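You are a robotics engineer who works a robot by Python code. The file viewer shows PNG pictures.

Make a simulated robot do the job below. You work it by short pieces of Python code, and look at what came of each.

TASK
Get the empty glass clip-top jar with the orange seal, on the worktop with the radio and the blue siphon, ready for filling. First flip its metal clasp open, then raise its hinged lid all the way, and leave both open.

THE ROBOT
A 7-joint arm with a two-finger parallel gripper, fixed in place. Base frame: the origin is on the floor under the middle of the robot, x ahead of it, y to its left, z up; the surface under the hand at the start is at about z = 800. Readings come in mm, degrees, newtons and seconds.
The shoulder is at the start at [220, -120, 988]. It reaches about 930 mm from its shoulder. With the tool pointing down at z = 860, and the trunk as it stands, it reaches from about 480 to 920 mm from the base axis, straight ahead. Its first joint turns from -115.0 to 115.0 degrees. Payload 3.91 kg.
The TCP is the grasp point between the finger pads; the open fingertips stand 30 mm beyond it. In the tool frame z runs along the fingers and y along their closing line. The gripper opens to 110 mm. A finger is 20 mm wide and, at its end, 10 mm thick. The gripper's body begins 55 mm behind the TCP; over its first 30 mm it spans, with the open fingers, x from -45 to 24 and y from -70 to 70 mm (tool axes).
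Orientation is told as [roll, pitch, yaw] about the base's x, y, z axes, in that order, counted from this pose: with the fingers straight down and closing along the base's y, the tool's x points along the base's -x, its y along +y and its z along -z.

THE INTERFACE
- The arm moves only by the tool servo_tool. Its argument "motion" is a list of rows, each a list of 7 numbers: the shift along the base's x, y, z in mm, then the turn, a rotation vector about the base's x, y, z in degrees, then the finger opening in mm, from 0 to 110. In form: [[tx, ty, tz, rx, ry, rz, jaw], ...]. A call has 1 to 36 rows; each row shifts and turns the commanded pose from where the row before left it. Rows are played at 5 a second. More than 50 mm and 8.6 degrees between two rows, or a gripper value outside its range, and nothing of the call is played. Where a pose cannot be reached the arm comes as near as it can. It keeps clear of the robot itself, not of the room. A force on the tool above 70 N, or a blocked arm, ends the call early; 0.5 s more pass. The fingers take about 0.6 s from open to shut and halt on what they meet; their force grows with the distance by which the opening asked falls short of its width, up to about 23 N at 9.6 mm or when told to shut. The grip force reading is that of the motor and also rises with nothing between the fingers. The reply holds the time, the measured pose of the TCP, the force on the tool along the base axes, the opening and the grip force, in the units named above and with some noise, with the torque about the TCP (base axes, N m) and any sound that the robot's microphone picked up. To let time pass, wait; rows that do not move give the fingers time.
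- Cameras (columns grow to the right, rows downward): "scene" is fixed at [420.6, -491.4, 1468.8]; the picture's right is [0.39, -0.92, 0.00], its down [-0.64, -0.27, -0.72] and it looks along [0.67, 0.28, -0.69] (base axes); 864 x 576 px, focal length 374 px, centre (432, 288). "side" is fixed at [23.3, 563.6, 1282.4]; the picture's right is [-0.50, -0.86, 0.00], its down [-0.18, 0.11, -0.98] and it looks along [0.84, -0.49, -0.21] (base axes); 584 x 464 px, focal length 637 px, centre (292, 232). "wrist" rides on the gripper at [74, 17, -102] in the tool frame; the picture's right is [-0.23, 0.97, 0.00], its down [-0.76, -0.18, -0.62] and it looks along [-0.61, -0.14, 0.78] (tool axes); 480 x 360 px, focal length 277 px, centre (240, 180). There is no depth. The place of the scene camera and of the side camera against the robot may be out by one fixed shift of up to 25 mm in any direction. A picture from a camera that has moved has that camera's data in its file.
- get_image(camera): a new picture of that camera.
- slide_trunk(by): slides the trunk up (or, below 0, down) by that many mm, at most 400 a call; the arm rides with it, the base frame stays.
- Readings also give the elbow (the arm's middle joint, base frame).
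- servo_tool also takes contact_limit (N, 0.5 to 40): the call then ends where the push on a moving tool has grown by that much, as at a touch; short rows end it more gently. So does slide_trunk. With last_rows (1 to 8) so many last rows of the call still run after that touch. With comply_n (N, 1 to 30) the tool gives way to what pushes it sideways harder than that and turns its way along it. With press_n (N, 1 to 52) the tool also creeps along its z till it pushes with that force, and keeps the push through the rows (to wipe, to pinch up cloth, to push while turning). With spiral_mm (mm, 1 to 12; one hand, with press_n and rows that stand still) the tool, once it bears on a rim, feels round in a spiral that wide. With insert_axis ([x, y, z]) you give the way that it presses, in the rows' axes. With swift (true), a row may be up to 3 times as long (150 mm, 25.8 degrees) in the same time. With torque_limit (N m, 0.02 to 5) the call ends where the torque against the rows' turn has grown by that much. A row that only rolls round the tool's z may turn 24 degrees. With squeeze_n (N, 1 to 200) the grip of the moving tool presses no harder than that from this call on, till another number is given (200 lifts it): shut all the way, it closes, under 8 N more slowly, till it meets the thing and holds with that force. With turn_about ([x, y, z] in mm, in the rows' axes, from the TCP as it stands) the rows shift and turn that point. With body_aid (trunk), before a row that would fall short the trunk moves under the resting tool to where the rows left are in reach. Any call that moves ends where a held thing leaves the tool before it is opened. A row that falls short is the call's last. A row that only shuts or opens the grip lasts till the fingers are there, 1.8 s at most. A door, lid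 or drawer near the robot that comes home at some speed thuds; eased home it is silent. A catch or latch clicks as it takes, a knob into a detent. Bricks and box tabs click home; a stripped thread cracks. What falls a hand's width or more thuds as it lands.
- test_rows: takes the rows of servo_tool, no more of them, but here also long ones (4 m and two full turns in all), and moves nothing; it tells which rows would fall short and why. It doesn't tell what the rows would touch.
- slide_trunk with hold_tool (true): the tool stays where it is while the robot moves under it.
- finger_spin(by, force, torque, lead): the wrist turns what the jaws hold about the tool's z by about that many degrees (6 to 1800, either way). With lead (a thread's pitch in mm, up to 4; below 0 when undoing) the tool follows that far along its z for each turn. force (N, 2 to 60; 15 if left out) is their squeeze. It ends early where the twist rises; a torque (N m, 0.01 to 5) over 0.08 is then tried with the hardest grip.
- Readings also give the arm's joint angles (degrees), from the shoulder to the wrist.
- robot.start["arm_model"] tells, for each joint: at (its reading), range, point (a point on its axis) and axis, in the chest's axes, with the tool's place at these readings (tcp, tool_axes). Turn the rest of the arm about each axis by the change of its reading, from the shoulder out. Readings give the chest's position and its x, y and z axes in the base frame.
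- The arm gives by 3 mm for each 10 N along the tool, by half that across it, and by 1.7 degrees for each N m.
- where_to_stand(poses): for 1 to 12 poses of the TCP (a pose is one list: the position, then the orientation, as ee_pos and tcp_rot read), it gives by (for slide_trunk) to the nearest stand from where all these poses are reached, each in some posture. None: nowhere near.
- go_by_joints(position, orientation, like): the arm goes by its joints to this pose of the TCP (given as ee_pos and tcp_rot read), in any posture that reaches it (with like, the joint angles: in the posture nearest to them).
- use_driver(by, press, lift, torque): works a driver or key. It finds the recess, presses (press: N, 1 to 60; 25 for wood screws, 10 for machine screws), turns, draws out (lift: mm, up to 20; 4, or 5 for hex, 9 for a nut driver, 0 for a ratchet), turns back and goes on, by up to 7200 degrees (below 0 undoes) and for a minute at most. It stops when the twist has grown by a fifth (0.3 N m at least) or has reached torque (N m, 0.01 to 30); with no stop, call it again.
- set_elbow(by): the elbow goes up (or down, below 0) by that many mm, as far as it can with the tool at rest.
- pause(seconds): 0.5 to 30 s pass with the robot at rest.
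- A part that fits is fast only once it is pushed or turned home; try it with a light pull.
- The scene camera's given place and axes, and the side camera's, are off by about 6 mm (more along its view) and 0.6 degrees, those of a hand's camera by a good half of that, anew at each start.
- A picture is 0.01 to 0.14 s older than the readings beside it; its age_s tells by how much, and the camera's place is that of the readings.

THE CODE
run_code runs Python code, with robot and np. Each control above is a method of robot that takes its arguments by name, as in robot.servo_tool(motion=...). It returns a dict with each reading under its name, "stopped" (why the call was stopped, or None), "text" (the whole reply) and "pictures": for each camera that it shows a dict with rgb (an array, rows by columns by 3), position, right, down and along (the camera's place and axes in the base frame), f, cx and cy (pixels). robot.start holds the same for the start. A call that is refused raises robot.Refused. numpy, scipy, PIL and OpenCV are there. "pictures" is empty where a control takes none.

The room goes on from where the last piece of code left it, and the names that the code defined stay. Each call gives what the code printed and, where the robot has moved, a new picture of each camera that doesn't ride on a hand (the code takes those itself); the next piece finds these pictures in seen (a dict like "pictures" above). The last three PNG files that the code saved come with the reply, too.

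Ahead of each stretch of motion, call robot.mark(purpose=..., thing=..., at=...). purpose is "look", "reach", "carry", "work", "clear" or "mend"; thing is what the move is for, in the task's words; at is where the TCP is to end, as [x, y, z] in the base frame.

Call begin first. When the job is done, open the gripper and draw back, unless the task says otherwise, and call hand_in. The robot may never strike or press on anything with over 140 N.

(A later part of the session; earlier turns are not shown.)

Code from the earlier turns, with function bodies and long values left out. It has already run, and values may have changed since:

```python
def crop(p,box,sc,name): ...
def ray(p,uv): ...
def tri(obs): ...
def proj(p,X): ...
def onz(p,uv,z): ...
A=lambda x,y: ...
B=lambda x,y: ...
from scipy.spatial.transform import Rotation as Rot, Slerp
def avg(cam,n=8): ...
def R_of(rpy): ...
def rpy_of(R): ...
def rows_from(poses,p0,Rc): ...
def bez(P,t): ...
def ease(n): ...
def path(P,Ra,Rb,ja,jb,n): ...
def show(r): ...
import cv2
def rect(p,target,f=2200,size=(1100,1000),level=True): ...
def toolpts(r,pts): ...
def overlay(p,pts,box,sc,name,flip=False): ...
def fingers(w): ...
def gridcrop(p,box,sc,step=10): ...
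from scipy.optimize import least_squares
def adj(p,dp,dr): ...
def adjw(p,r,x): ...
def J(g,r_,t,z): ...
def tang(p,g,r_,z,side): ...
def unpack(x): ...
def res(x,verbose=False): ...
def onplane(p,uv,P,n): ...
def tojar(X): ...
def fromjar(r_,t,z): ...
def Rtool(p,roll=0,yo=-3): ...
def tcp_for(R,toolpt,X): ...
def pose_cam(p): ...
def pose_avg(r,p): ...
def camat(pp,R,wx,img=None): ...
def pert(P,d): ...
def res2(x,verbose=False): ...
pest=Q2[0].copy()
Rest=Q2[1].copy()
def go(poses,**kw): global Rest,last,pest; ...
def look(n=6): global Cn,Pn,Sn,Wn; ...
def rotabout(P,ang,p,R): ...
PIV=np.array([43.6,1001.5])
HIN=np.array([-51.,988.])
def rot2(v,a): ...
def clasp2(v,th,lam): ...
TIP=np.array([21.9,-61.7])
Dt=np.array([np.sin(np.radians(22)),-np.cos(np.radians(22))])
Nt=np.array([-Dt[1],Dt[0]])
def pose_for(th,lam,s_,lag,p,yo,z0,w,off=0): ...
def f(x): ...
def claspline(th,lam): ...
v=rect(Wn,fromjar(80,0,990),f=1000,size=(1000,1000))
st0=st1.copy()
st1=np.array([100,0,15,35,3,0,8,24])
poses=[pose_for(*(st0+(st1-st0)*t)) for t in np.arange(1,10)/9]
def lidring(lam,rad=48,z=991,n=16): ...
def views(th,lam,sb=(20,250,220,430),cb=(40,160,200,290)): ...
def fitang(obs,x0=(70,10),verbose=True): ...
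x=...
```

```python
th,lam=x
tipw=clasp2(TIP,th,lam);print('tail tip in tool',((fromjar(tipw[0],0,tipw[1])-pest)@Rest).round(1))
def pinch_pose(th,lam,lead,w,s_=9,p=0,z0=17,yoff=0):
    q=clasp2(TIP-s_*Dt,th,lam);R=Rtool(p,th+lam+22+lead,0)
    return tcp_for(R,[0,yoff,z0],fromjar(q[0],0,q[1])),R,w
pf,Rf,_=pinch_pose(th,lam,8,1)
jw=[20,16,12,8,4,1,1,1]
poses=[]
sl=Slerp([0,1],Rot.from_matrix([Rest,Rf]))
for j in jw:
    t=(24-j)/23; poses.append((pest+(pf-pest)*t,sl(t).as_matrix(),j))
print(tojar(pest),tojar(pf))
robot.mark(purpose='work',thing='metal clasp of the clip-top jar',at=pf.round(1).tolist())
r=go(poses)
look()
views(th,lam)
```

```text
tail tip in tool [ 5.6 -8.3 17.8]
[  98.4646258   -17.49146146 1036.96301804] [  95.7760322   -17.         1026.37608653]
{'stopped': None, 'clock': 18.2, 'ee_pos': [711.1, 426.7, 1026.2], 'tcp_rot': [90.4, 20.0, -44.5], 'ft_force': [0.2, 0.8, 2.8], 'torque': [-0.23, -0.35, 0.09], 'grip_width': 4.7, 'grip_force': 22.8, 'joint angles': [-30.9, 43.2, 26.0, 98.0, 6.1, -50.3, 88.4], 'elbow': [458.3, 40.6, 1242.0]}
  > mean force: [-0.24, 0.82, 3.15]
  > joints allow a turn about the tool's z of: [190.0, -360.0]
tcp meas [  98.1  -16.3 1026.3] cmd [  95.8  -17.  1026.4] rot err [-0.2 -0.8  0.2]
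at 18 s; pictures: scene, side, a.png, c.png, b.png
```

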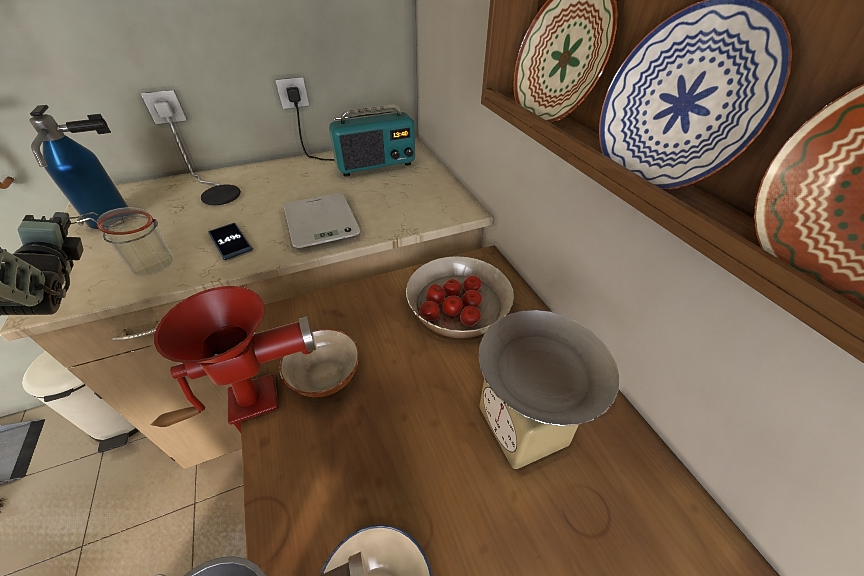

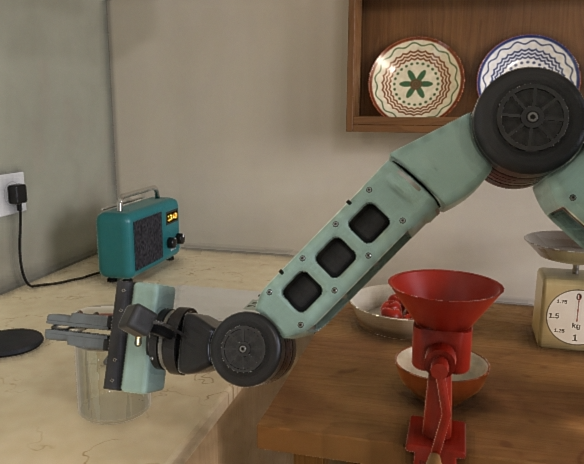

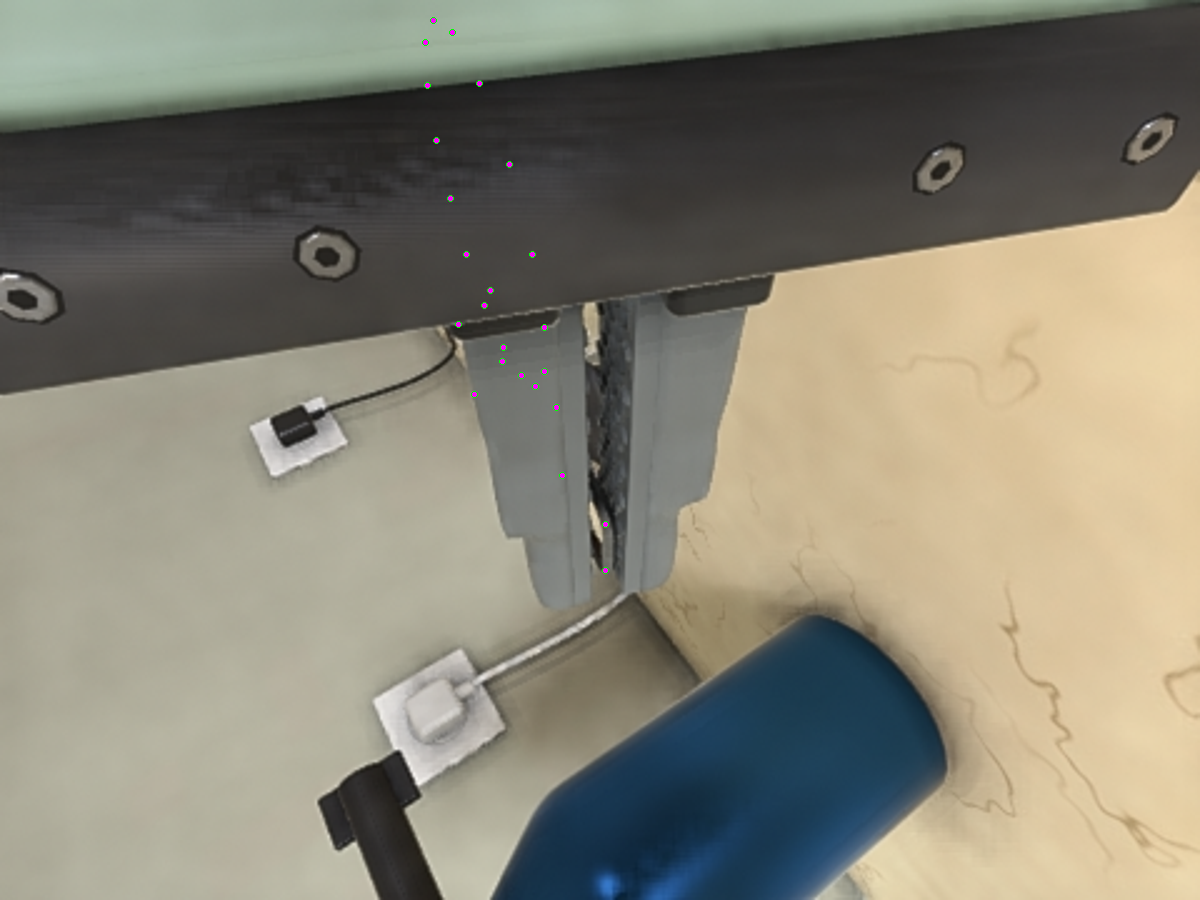

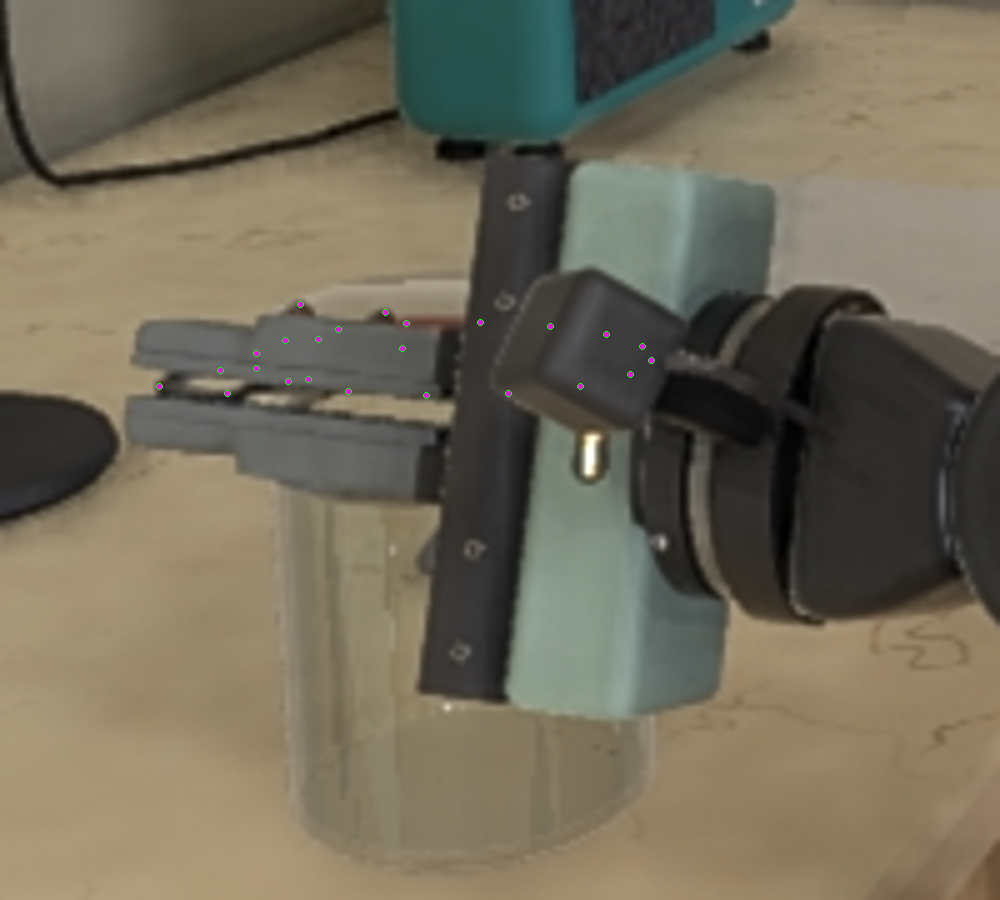

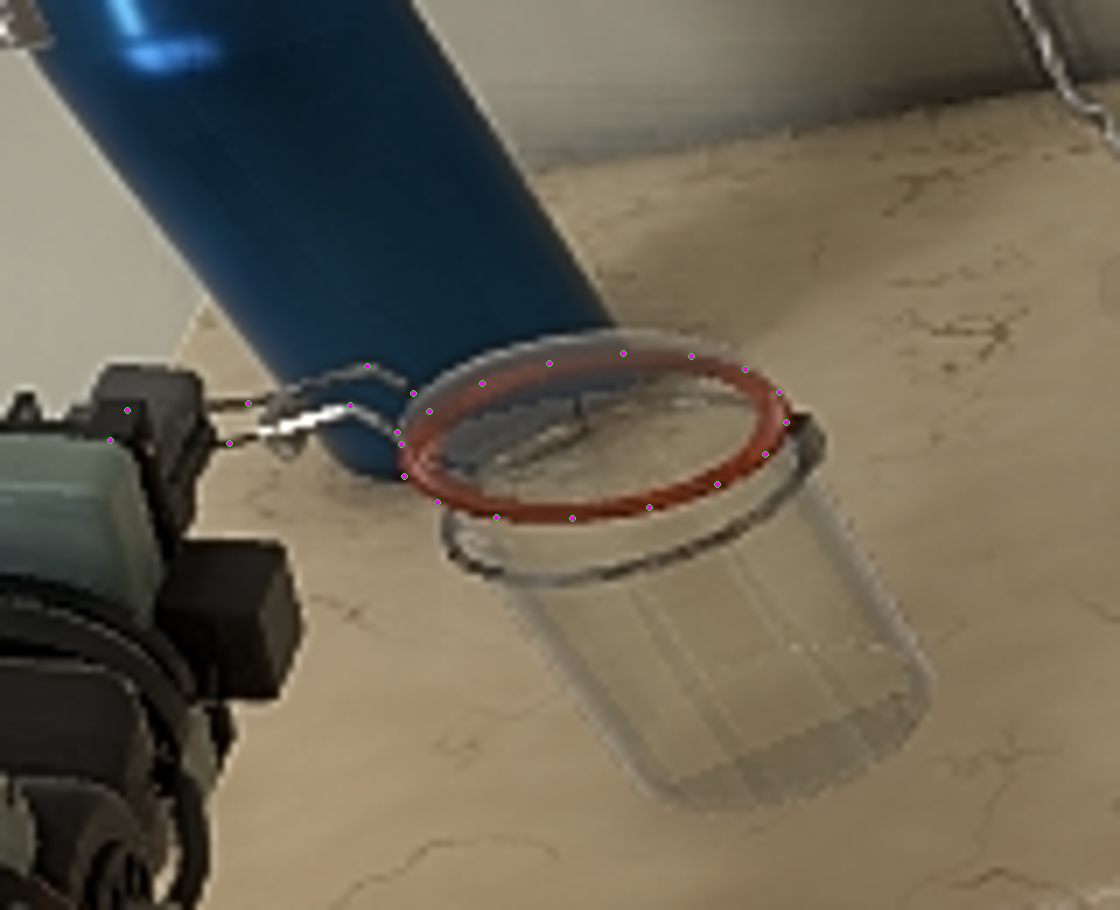

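```python
th=71.2
HIN=np.array([-50.,989.5])
n=16
poses=[]
for i,t in enumerate(ease(n)):
    k=min(1,(i+1)/2)
    poses.append(pinch_pose(th,9.4+(60-9.4)*t,8*(1-k)-2*k,6,yoff=-1.75*k))
rows=rows_from(poses,pest,Rest)
print(np.round([np.linalg.norm(r[:3]) for r in rows]),np.round([np.linalg.norm(r[3:6]) for r in rows],1))
print(robot.test_rows(motion=rows)['text'])
robot.mark(purpose='work',thing='hinged lid of the clip-top jar',at=poses[-1][0].round(1).tolist())
r=go(poses)
look()
views(th,60,sb=(20,200,260,430),cb=(40,140,220,290))
```

```text
[ 6.  7.  7.  8.  9. 10. 10. 10. 10. 10. 10.  9.  8.  7.  6.  5.] [3.1 2.6 2.8 3.2 3.5 3.7 3.9 3.9 3.9 3.9 3.7 3.5 3.2 2.8 2.4 1.9]
every row is in reach
{'stopped': None, 'clock': 21.8, 'ee_pos': [771.0, 367.2, 1127.0], 'tcp_rot': [89.7, 61.4, -45.3], 'ft_force': [0.0, -0.2, 0.0], 'torque': [0.01, 0.0, 0.02], 'grip_width': 5.5, 'grip_force': 0.0, 'joint angles': [-10.0, 38.9, 44.8, 93.8, 4.3, -34.7, 121.5], 'elbow': [472.5, -47.1, 1269.2]}
  > joints allow a turn about the tool's z of: [170.0, -360.0]
tcp meas [  12.8  -16.3 1126.7] cmd [  12.8  -17.  1126.5] rot err [ 0.   0.2 -0.2]
at 22 s; pictures: scene, side, a.png, c.png, b.png
```

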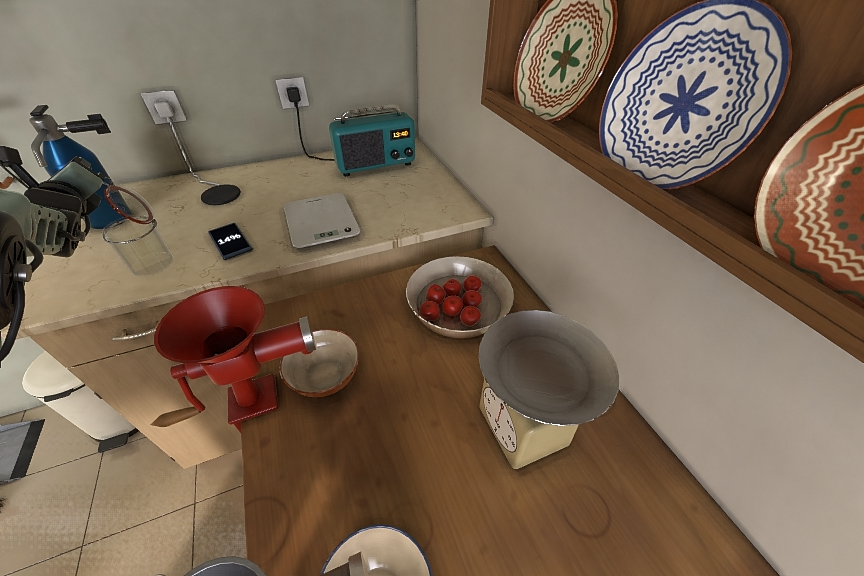

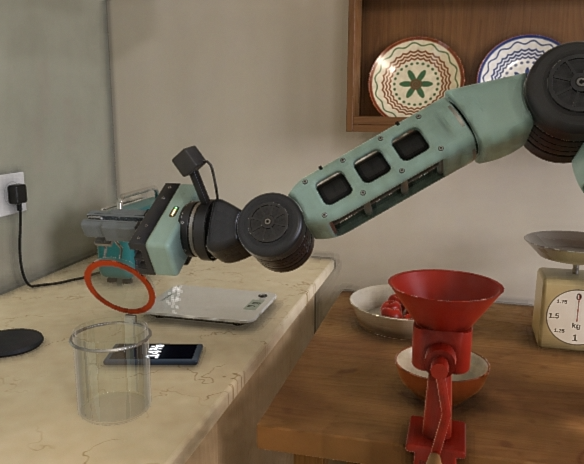

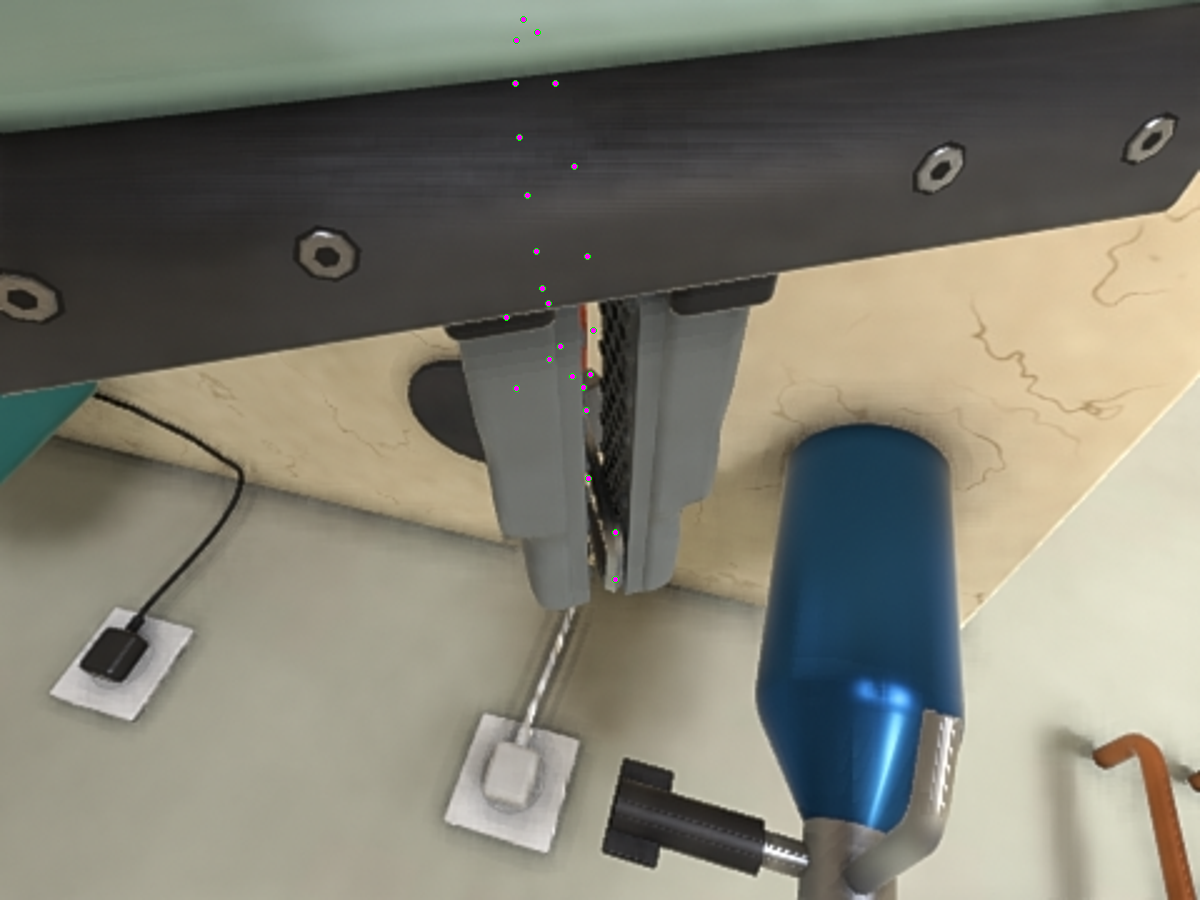

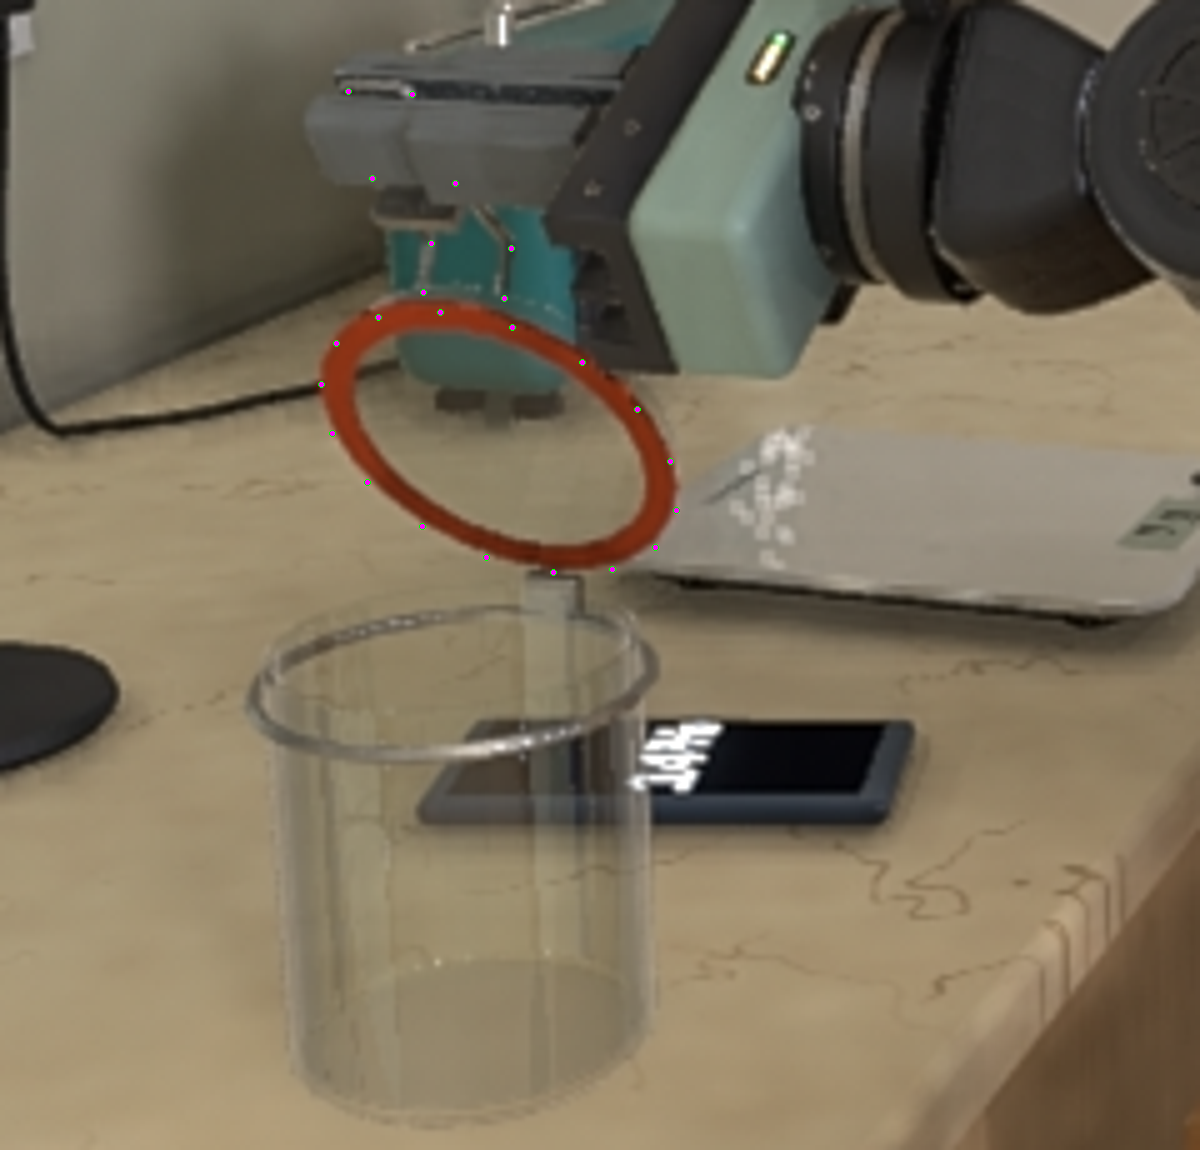

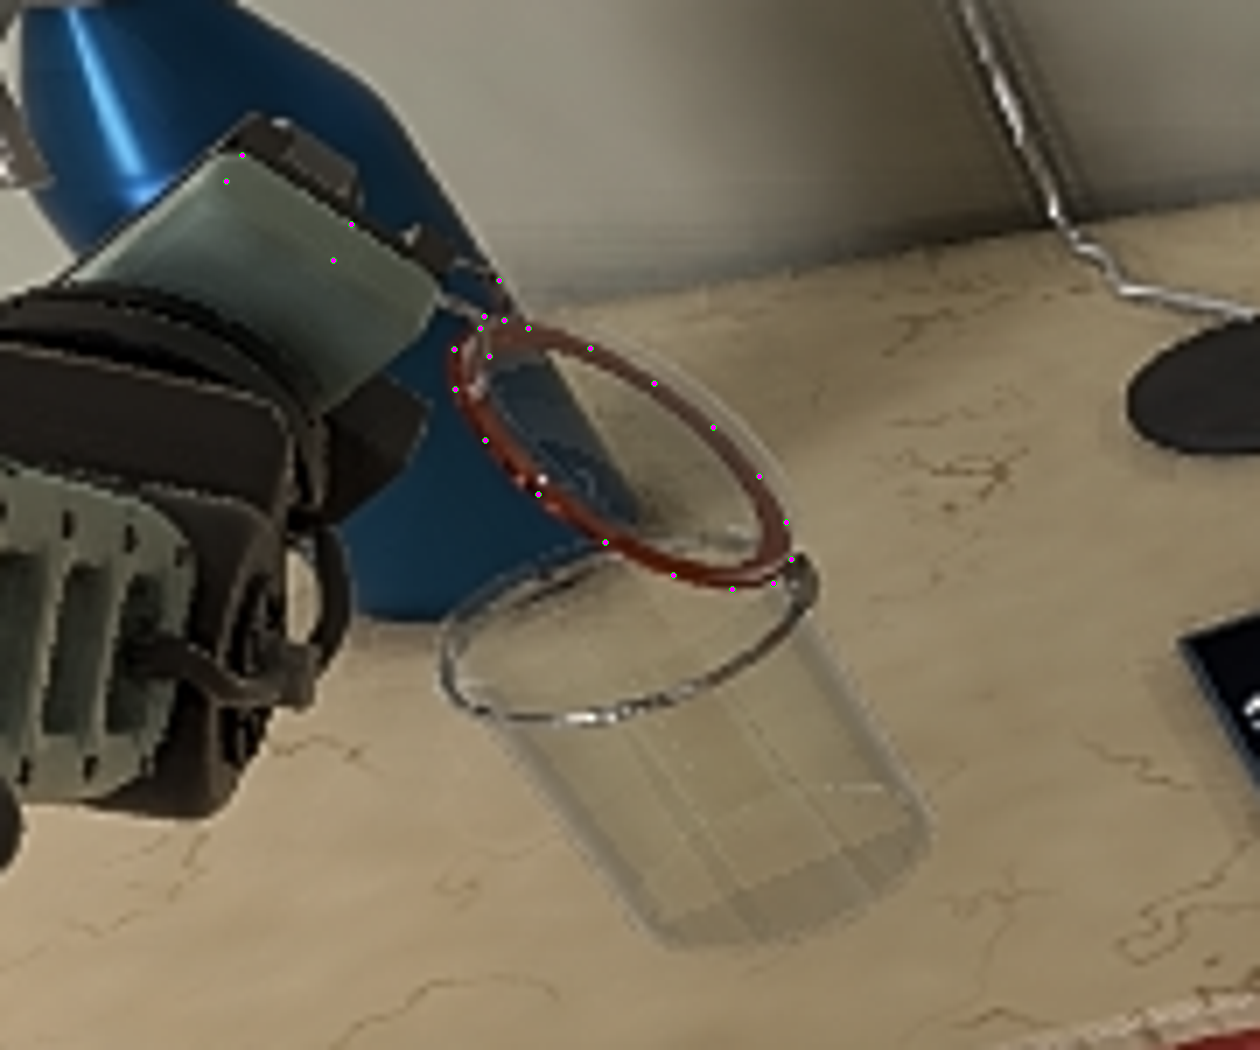

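```python
Sref=Sn['rgb'].copy();Cref=Cn['rgb'].copy()
def shift(ref,im,box,m=8,up=8):
    x0,y0,x1,y1=box
    a=cv2.resize(ref[y0:y1,x0:x1].astype(np.float32).mean(2),None,fx=up,fy=up,interpolation=cv2.INTER_CUBIC)
    b=cv2.resize(im[y0-m:y1+m,x0-m:x1+m].astype(np.float32).mean(2),None,fx=up,fy=up,interpolation=cv2.INTER_CUBIC)
    c=cv2.matchTemplate(b,a,cv2.TM_CCOEFF_NORMED);_,mx,_,loc=cv2.minMaxLoc(c)
    return round(loc[0]/up-m,2),round(loc[1]/up-m,2),round(mx,2)
def lean(): print('ring front',shift(Sref,Sn['rgb'],(66,334,100,356)),'base',shift(Sref,Sn['rgb'],(76,408,130,428)),'scene ring',shift(Cref,Cn['rgb'],(112,236,146,247)))
HIN=np.array([-51.,990.5])
def arc(l0,l1,n,lead0=-2,lead1=-2,w=6):
    return [pinch_pose(th,l0+(l1-l0)*t,lead0+(lead1-lead0)*t,w,yoff=-1.75) for t in ease(n)]
poses=arc(60,96,11,-2,0)
print(robot.test_rows(motion=rows_from(poses+arc(96,135,8,0,0),pest,Rest))['text'])
robot.mark(purpose='work',thing='hinged lid of the clip-top jar',at=poses[-1][0].round(1).tolist())
r=go(poses)
look();lean()
views(th,96,sb=(20,200,260,430),cb=(40,140,220,290))
```

```text
every row is in reach
{'stopped': None, 'clock': 25.1, 'ee_pos': [835.8, 302.0, 1140.2], 'tcp_rot': [-89.7, 80.9, 135.1], 'ft_force': [-0.5, -0.2, 0.8], 'torque': [0.01, -0.01, -0.02], 'grip_width': 5.5, 'grip_force': 0.0, 'joint angles': [7.2, 48.8, 63.2, 89.1, 0.8, -26.6, 146.2], 'elbow': [519.5, -123.9, 1225.8]}
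  > joints allow a turn about the tool's z of: [140.0, -360.0]
tcp meas [ -78.5  -16.2 1140.1] cmd [ -79.8  -17.  1139.3] rot err [-0.1 -0.  -0.3]
ring front (0.0, 0.0, 0.99) base (0.0, 0.0, 1.0) scene ring (3.12, -7.25, 0.13)
at 25 s; pictures: scene, side, a.png, c.png, b.png
```

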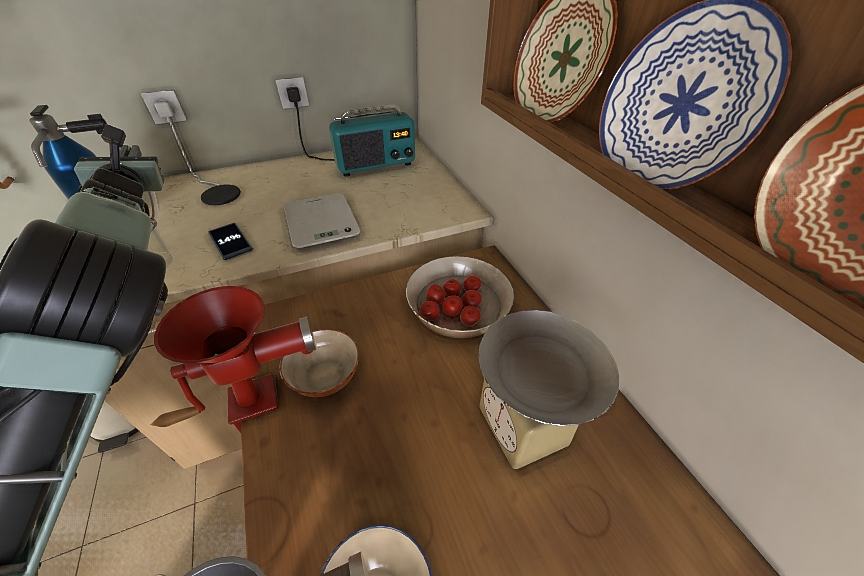

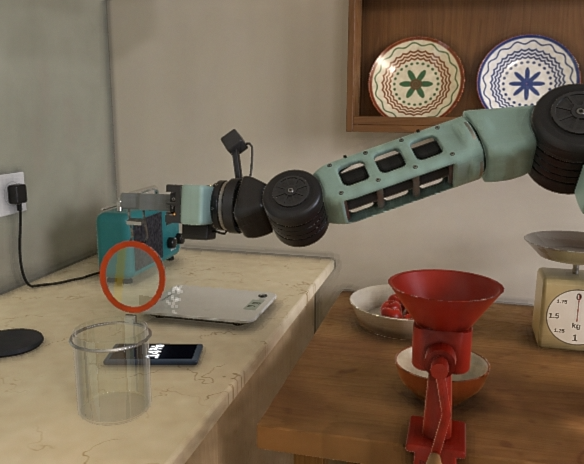

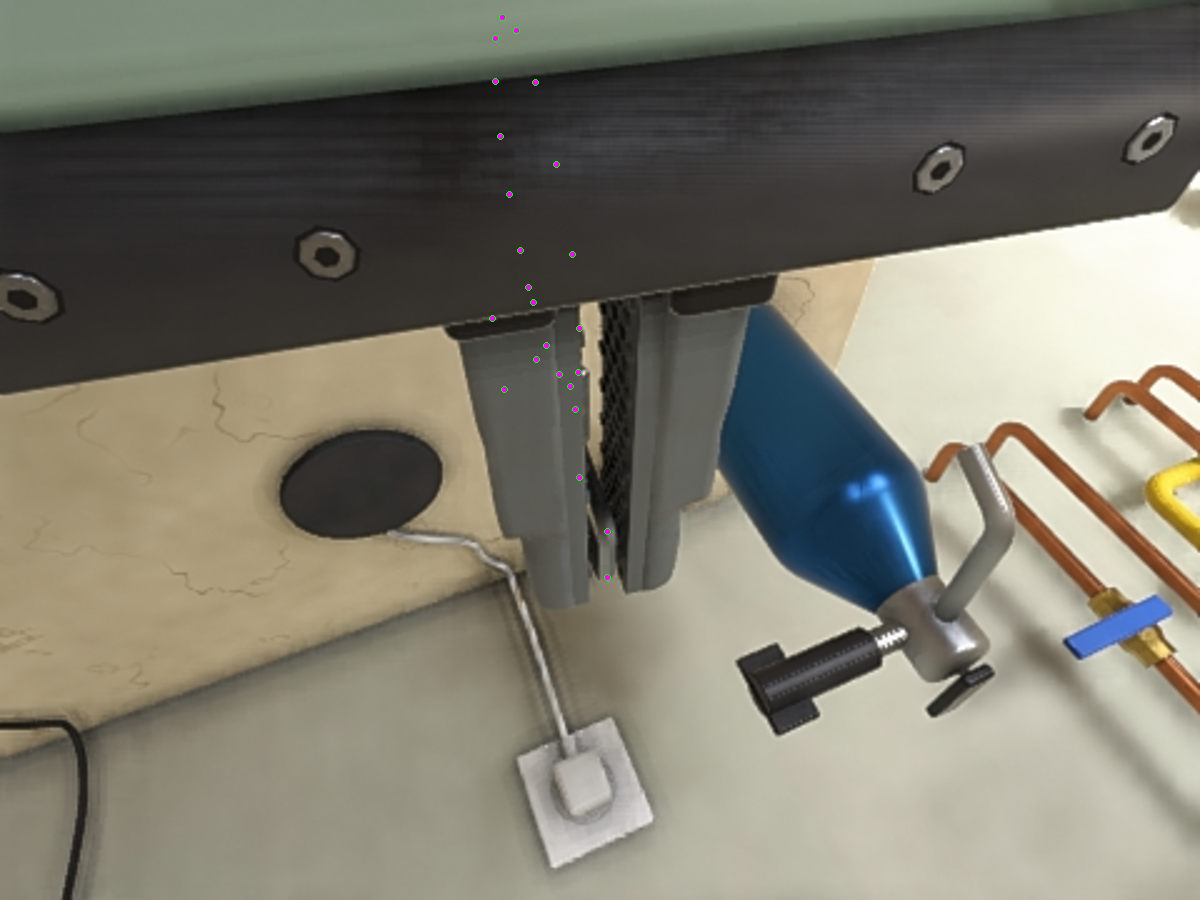

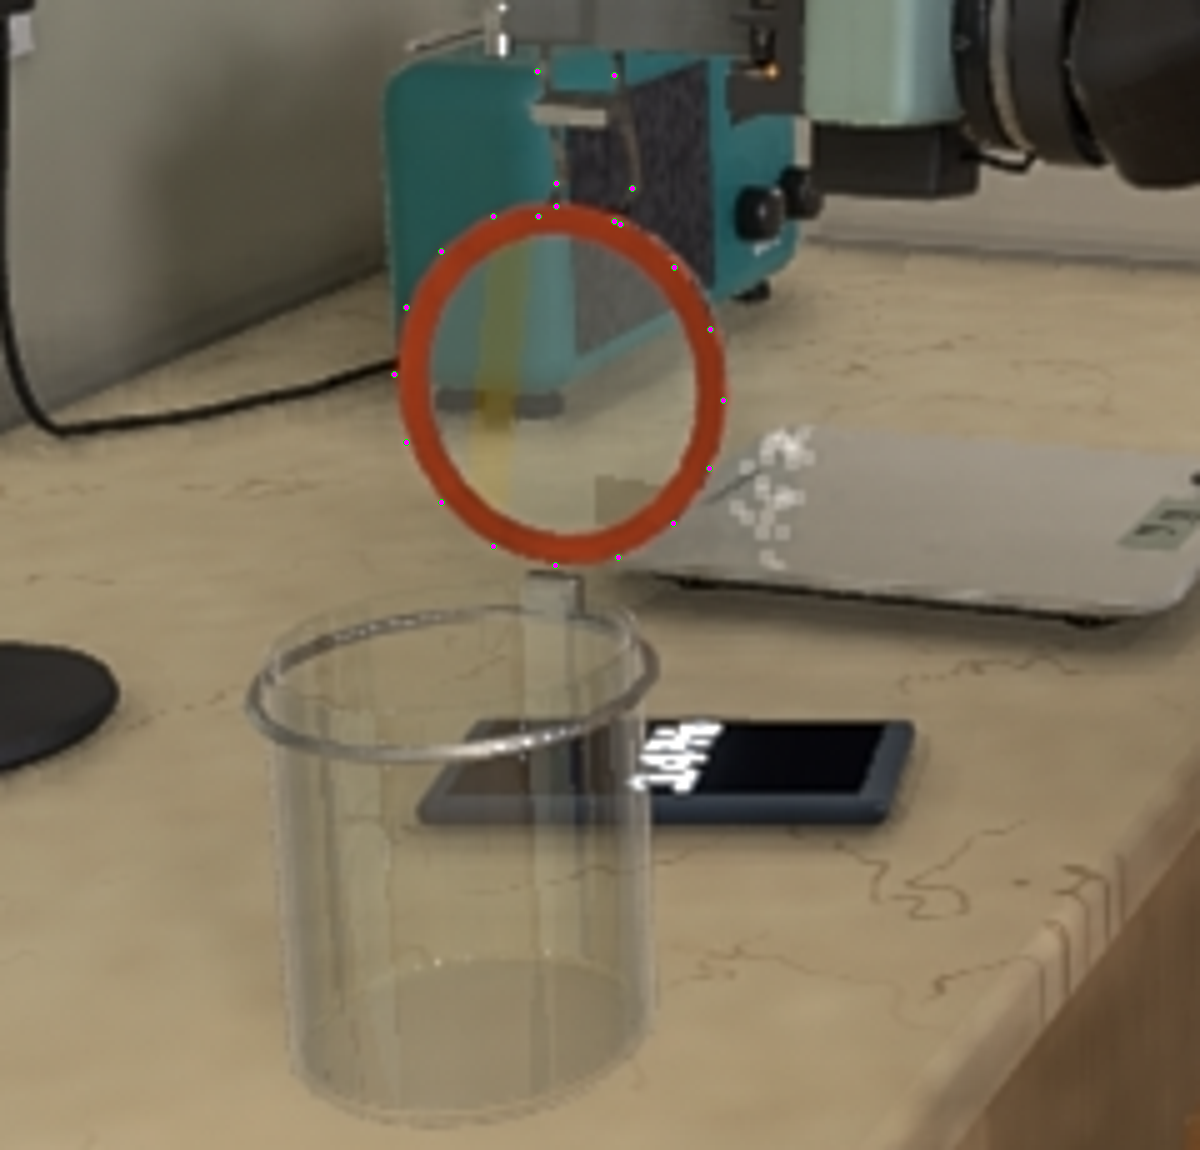

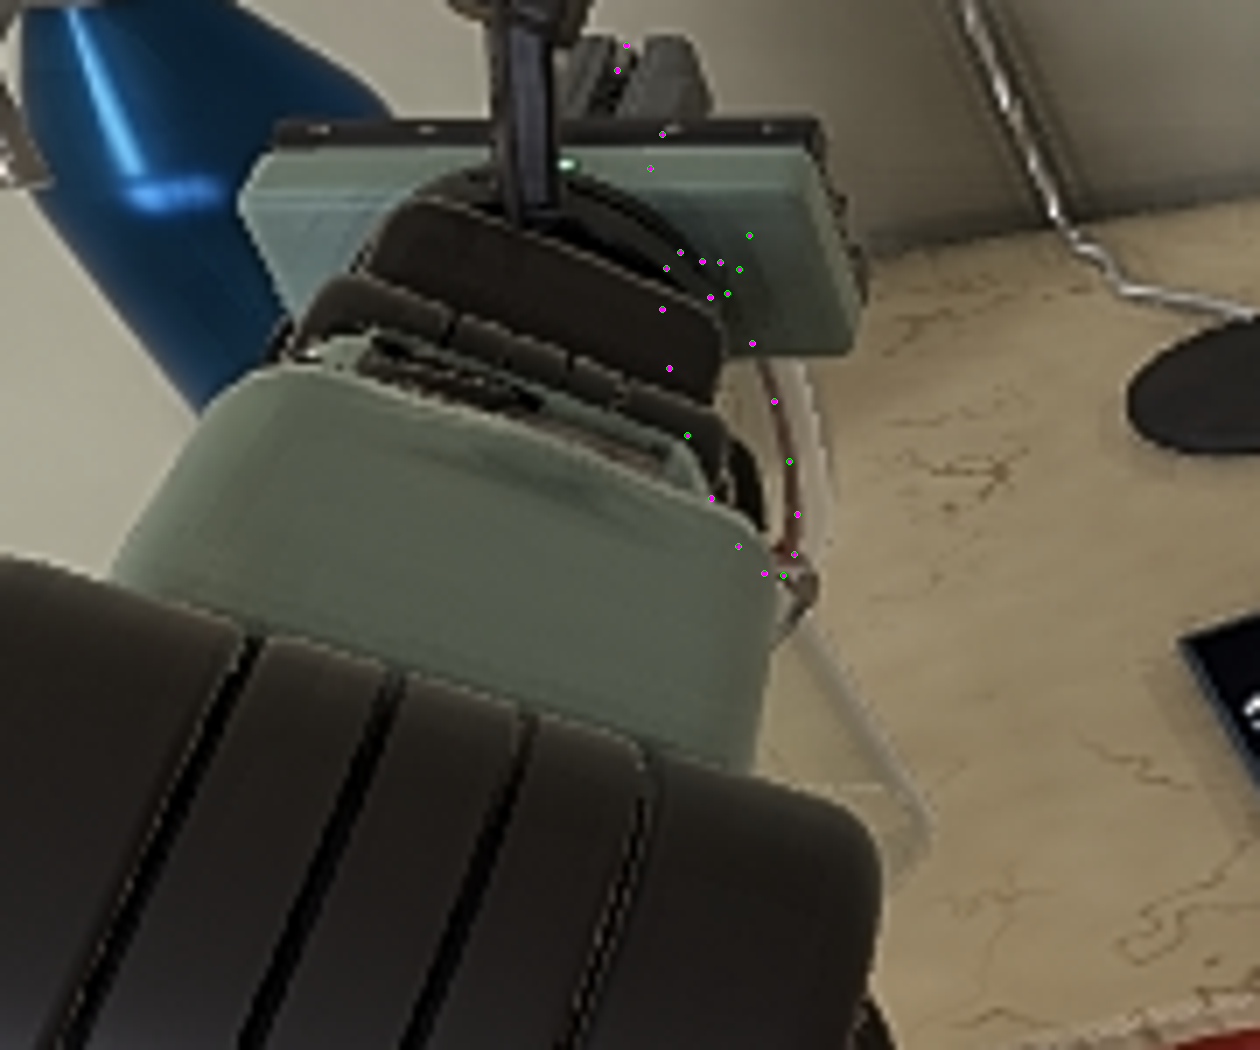

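```python
lam=96
robot.mark(purpose='work',thing='hinged lid of the clip-top jar',at=pinch_pose(th,112,0,6,yoff=-1.75)[0].round(1).tolist())
while lam<120:
    l1=lam+(5 if lam<100 else 4)
    r=go([pinch_pose(th,lam+(l1-lam)*t,0,6,yoff=-1.75) for t in (1/3,2/3,1)]);lam=l1
    im=avg('side',3)['rgb'];sh=shift(Sref,im,(66,334,100,356));print('LAM',lam,sh,shift(Sref,im,(76,408,130,428)))
    if r['stopped'] or abs(sh[0])+abs(sh[1])>0.3 or r['elbow'][2]<1150: break
look();lean()
views(th,lam,sb=(20,170,260,430),cb=(60,130,240,290))
```

```text
{'stopped': None, 'clock': 26.1, 'ee_pos': [846.8, 292.7, 1137.8], 'tcp_rot': [-90.2, 75.9, 134.7], 'ft_force': [0.0, 0.0, 0.3], 'torque': [0.0, 0.01, 0.01], 'grip_width': 5.5, 'grip_force': 0.0, 'joint angles': [9.3, 51.0, 65.9, 88.5, 0.5, -25.6, 148.4], 'elbow': [525.8, -132.2, 1217.4]}
  > joints allow a turn about the tool's z of: [140.0, -360.0]
LAM 101 (-0.12, 0.0, 0.97) (0.0, 0.0, 1.0)
{'stopped': None, 'clock': 27.3, 'ee_pos': [854.5, 285.6, 1132.4], 'tcp_rot': [-89.3, 71.7, 135.6], 'ft_force': [-0.7, 0.9, -0.2], 'torque': [0.01, 0.0, 0.02], 'grip_width': 5.5, 'grip_force': 0.2, 'joint angles': [11.2, 53.9, 69.0, 87.9, 1.7, -24.6, 147.9], 'elbow': [536.1, -148.1, 1205.6]}
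  > joints allow a turn about the tool's z of: [130.0, -360.0]
LAM 105 (0.62, -1.62, 0.86) (0.12, -1.0, 0.97)
tcp meas [-103.6  -15.4 1132.6] cmd [-102.7  -17.  1132.9] rot err [-0.   0.3 -0.2]
ring front (0.62, -1.62, 0.86) base (0.12, -1.0, 0.97) scene ring (-8.0, -4.12, 0.15)
at 27 s; pictures: scene, side, a.png, c.png, b.png
```

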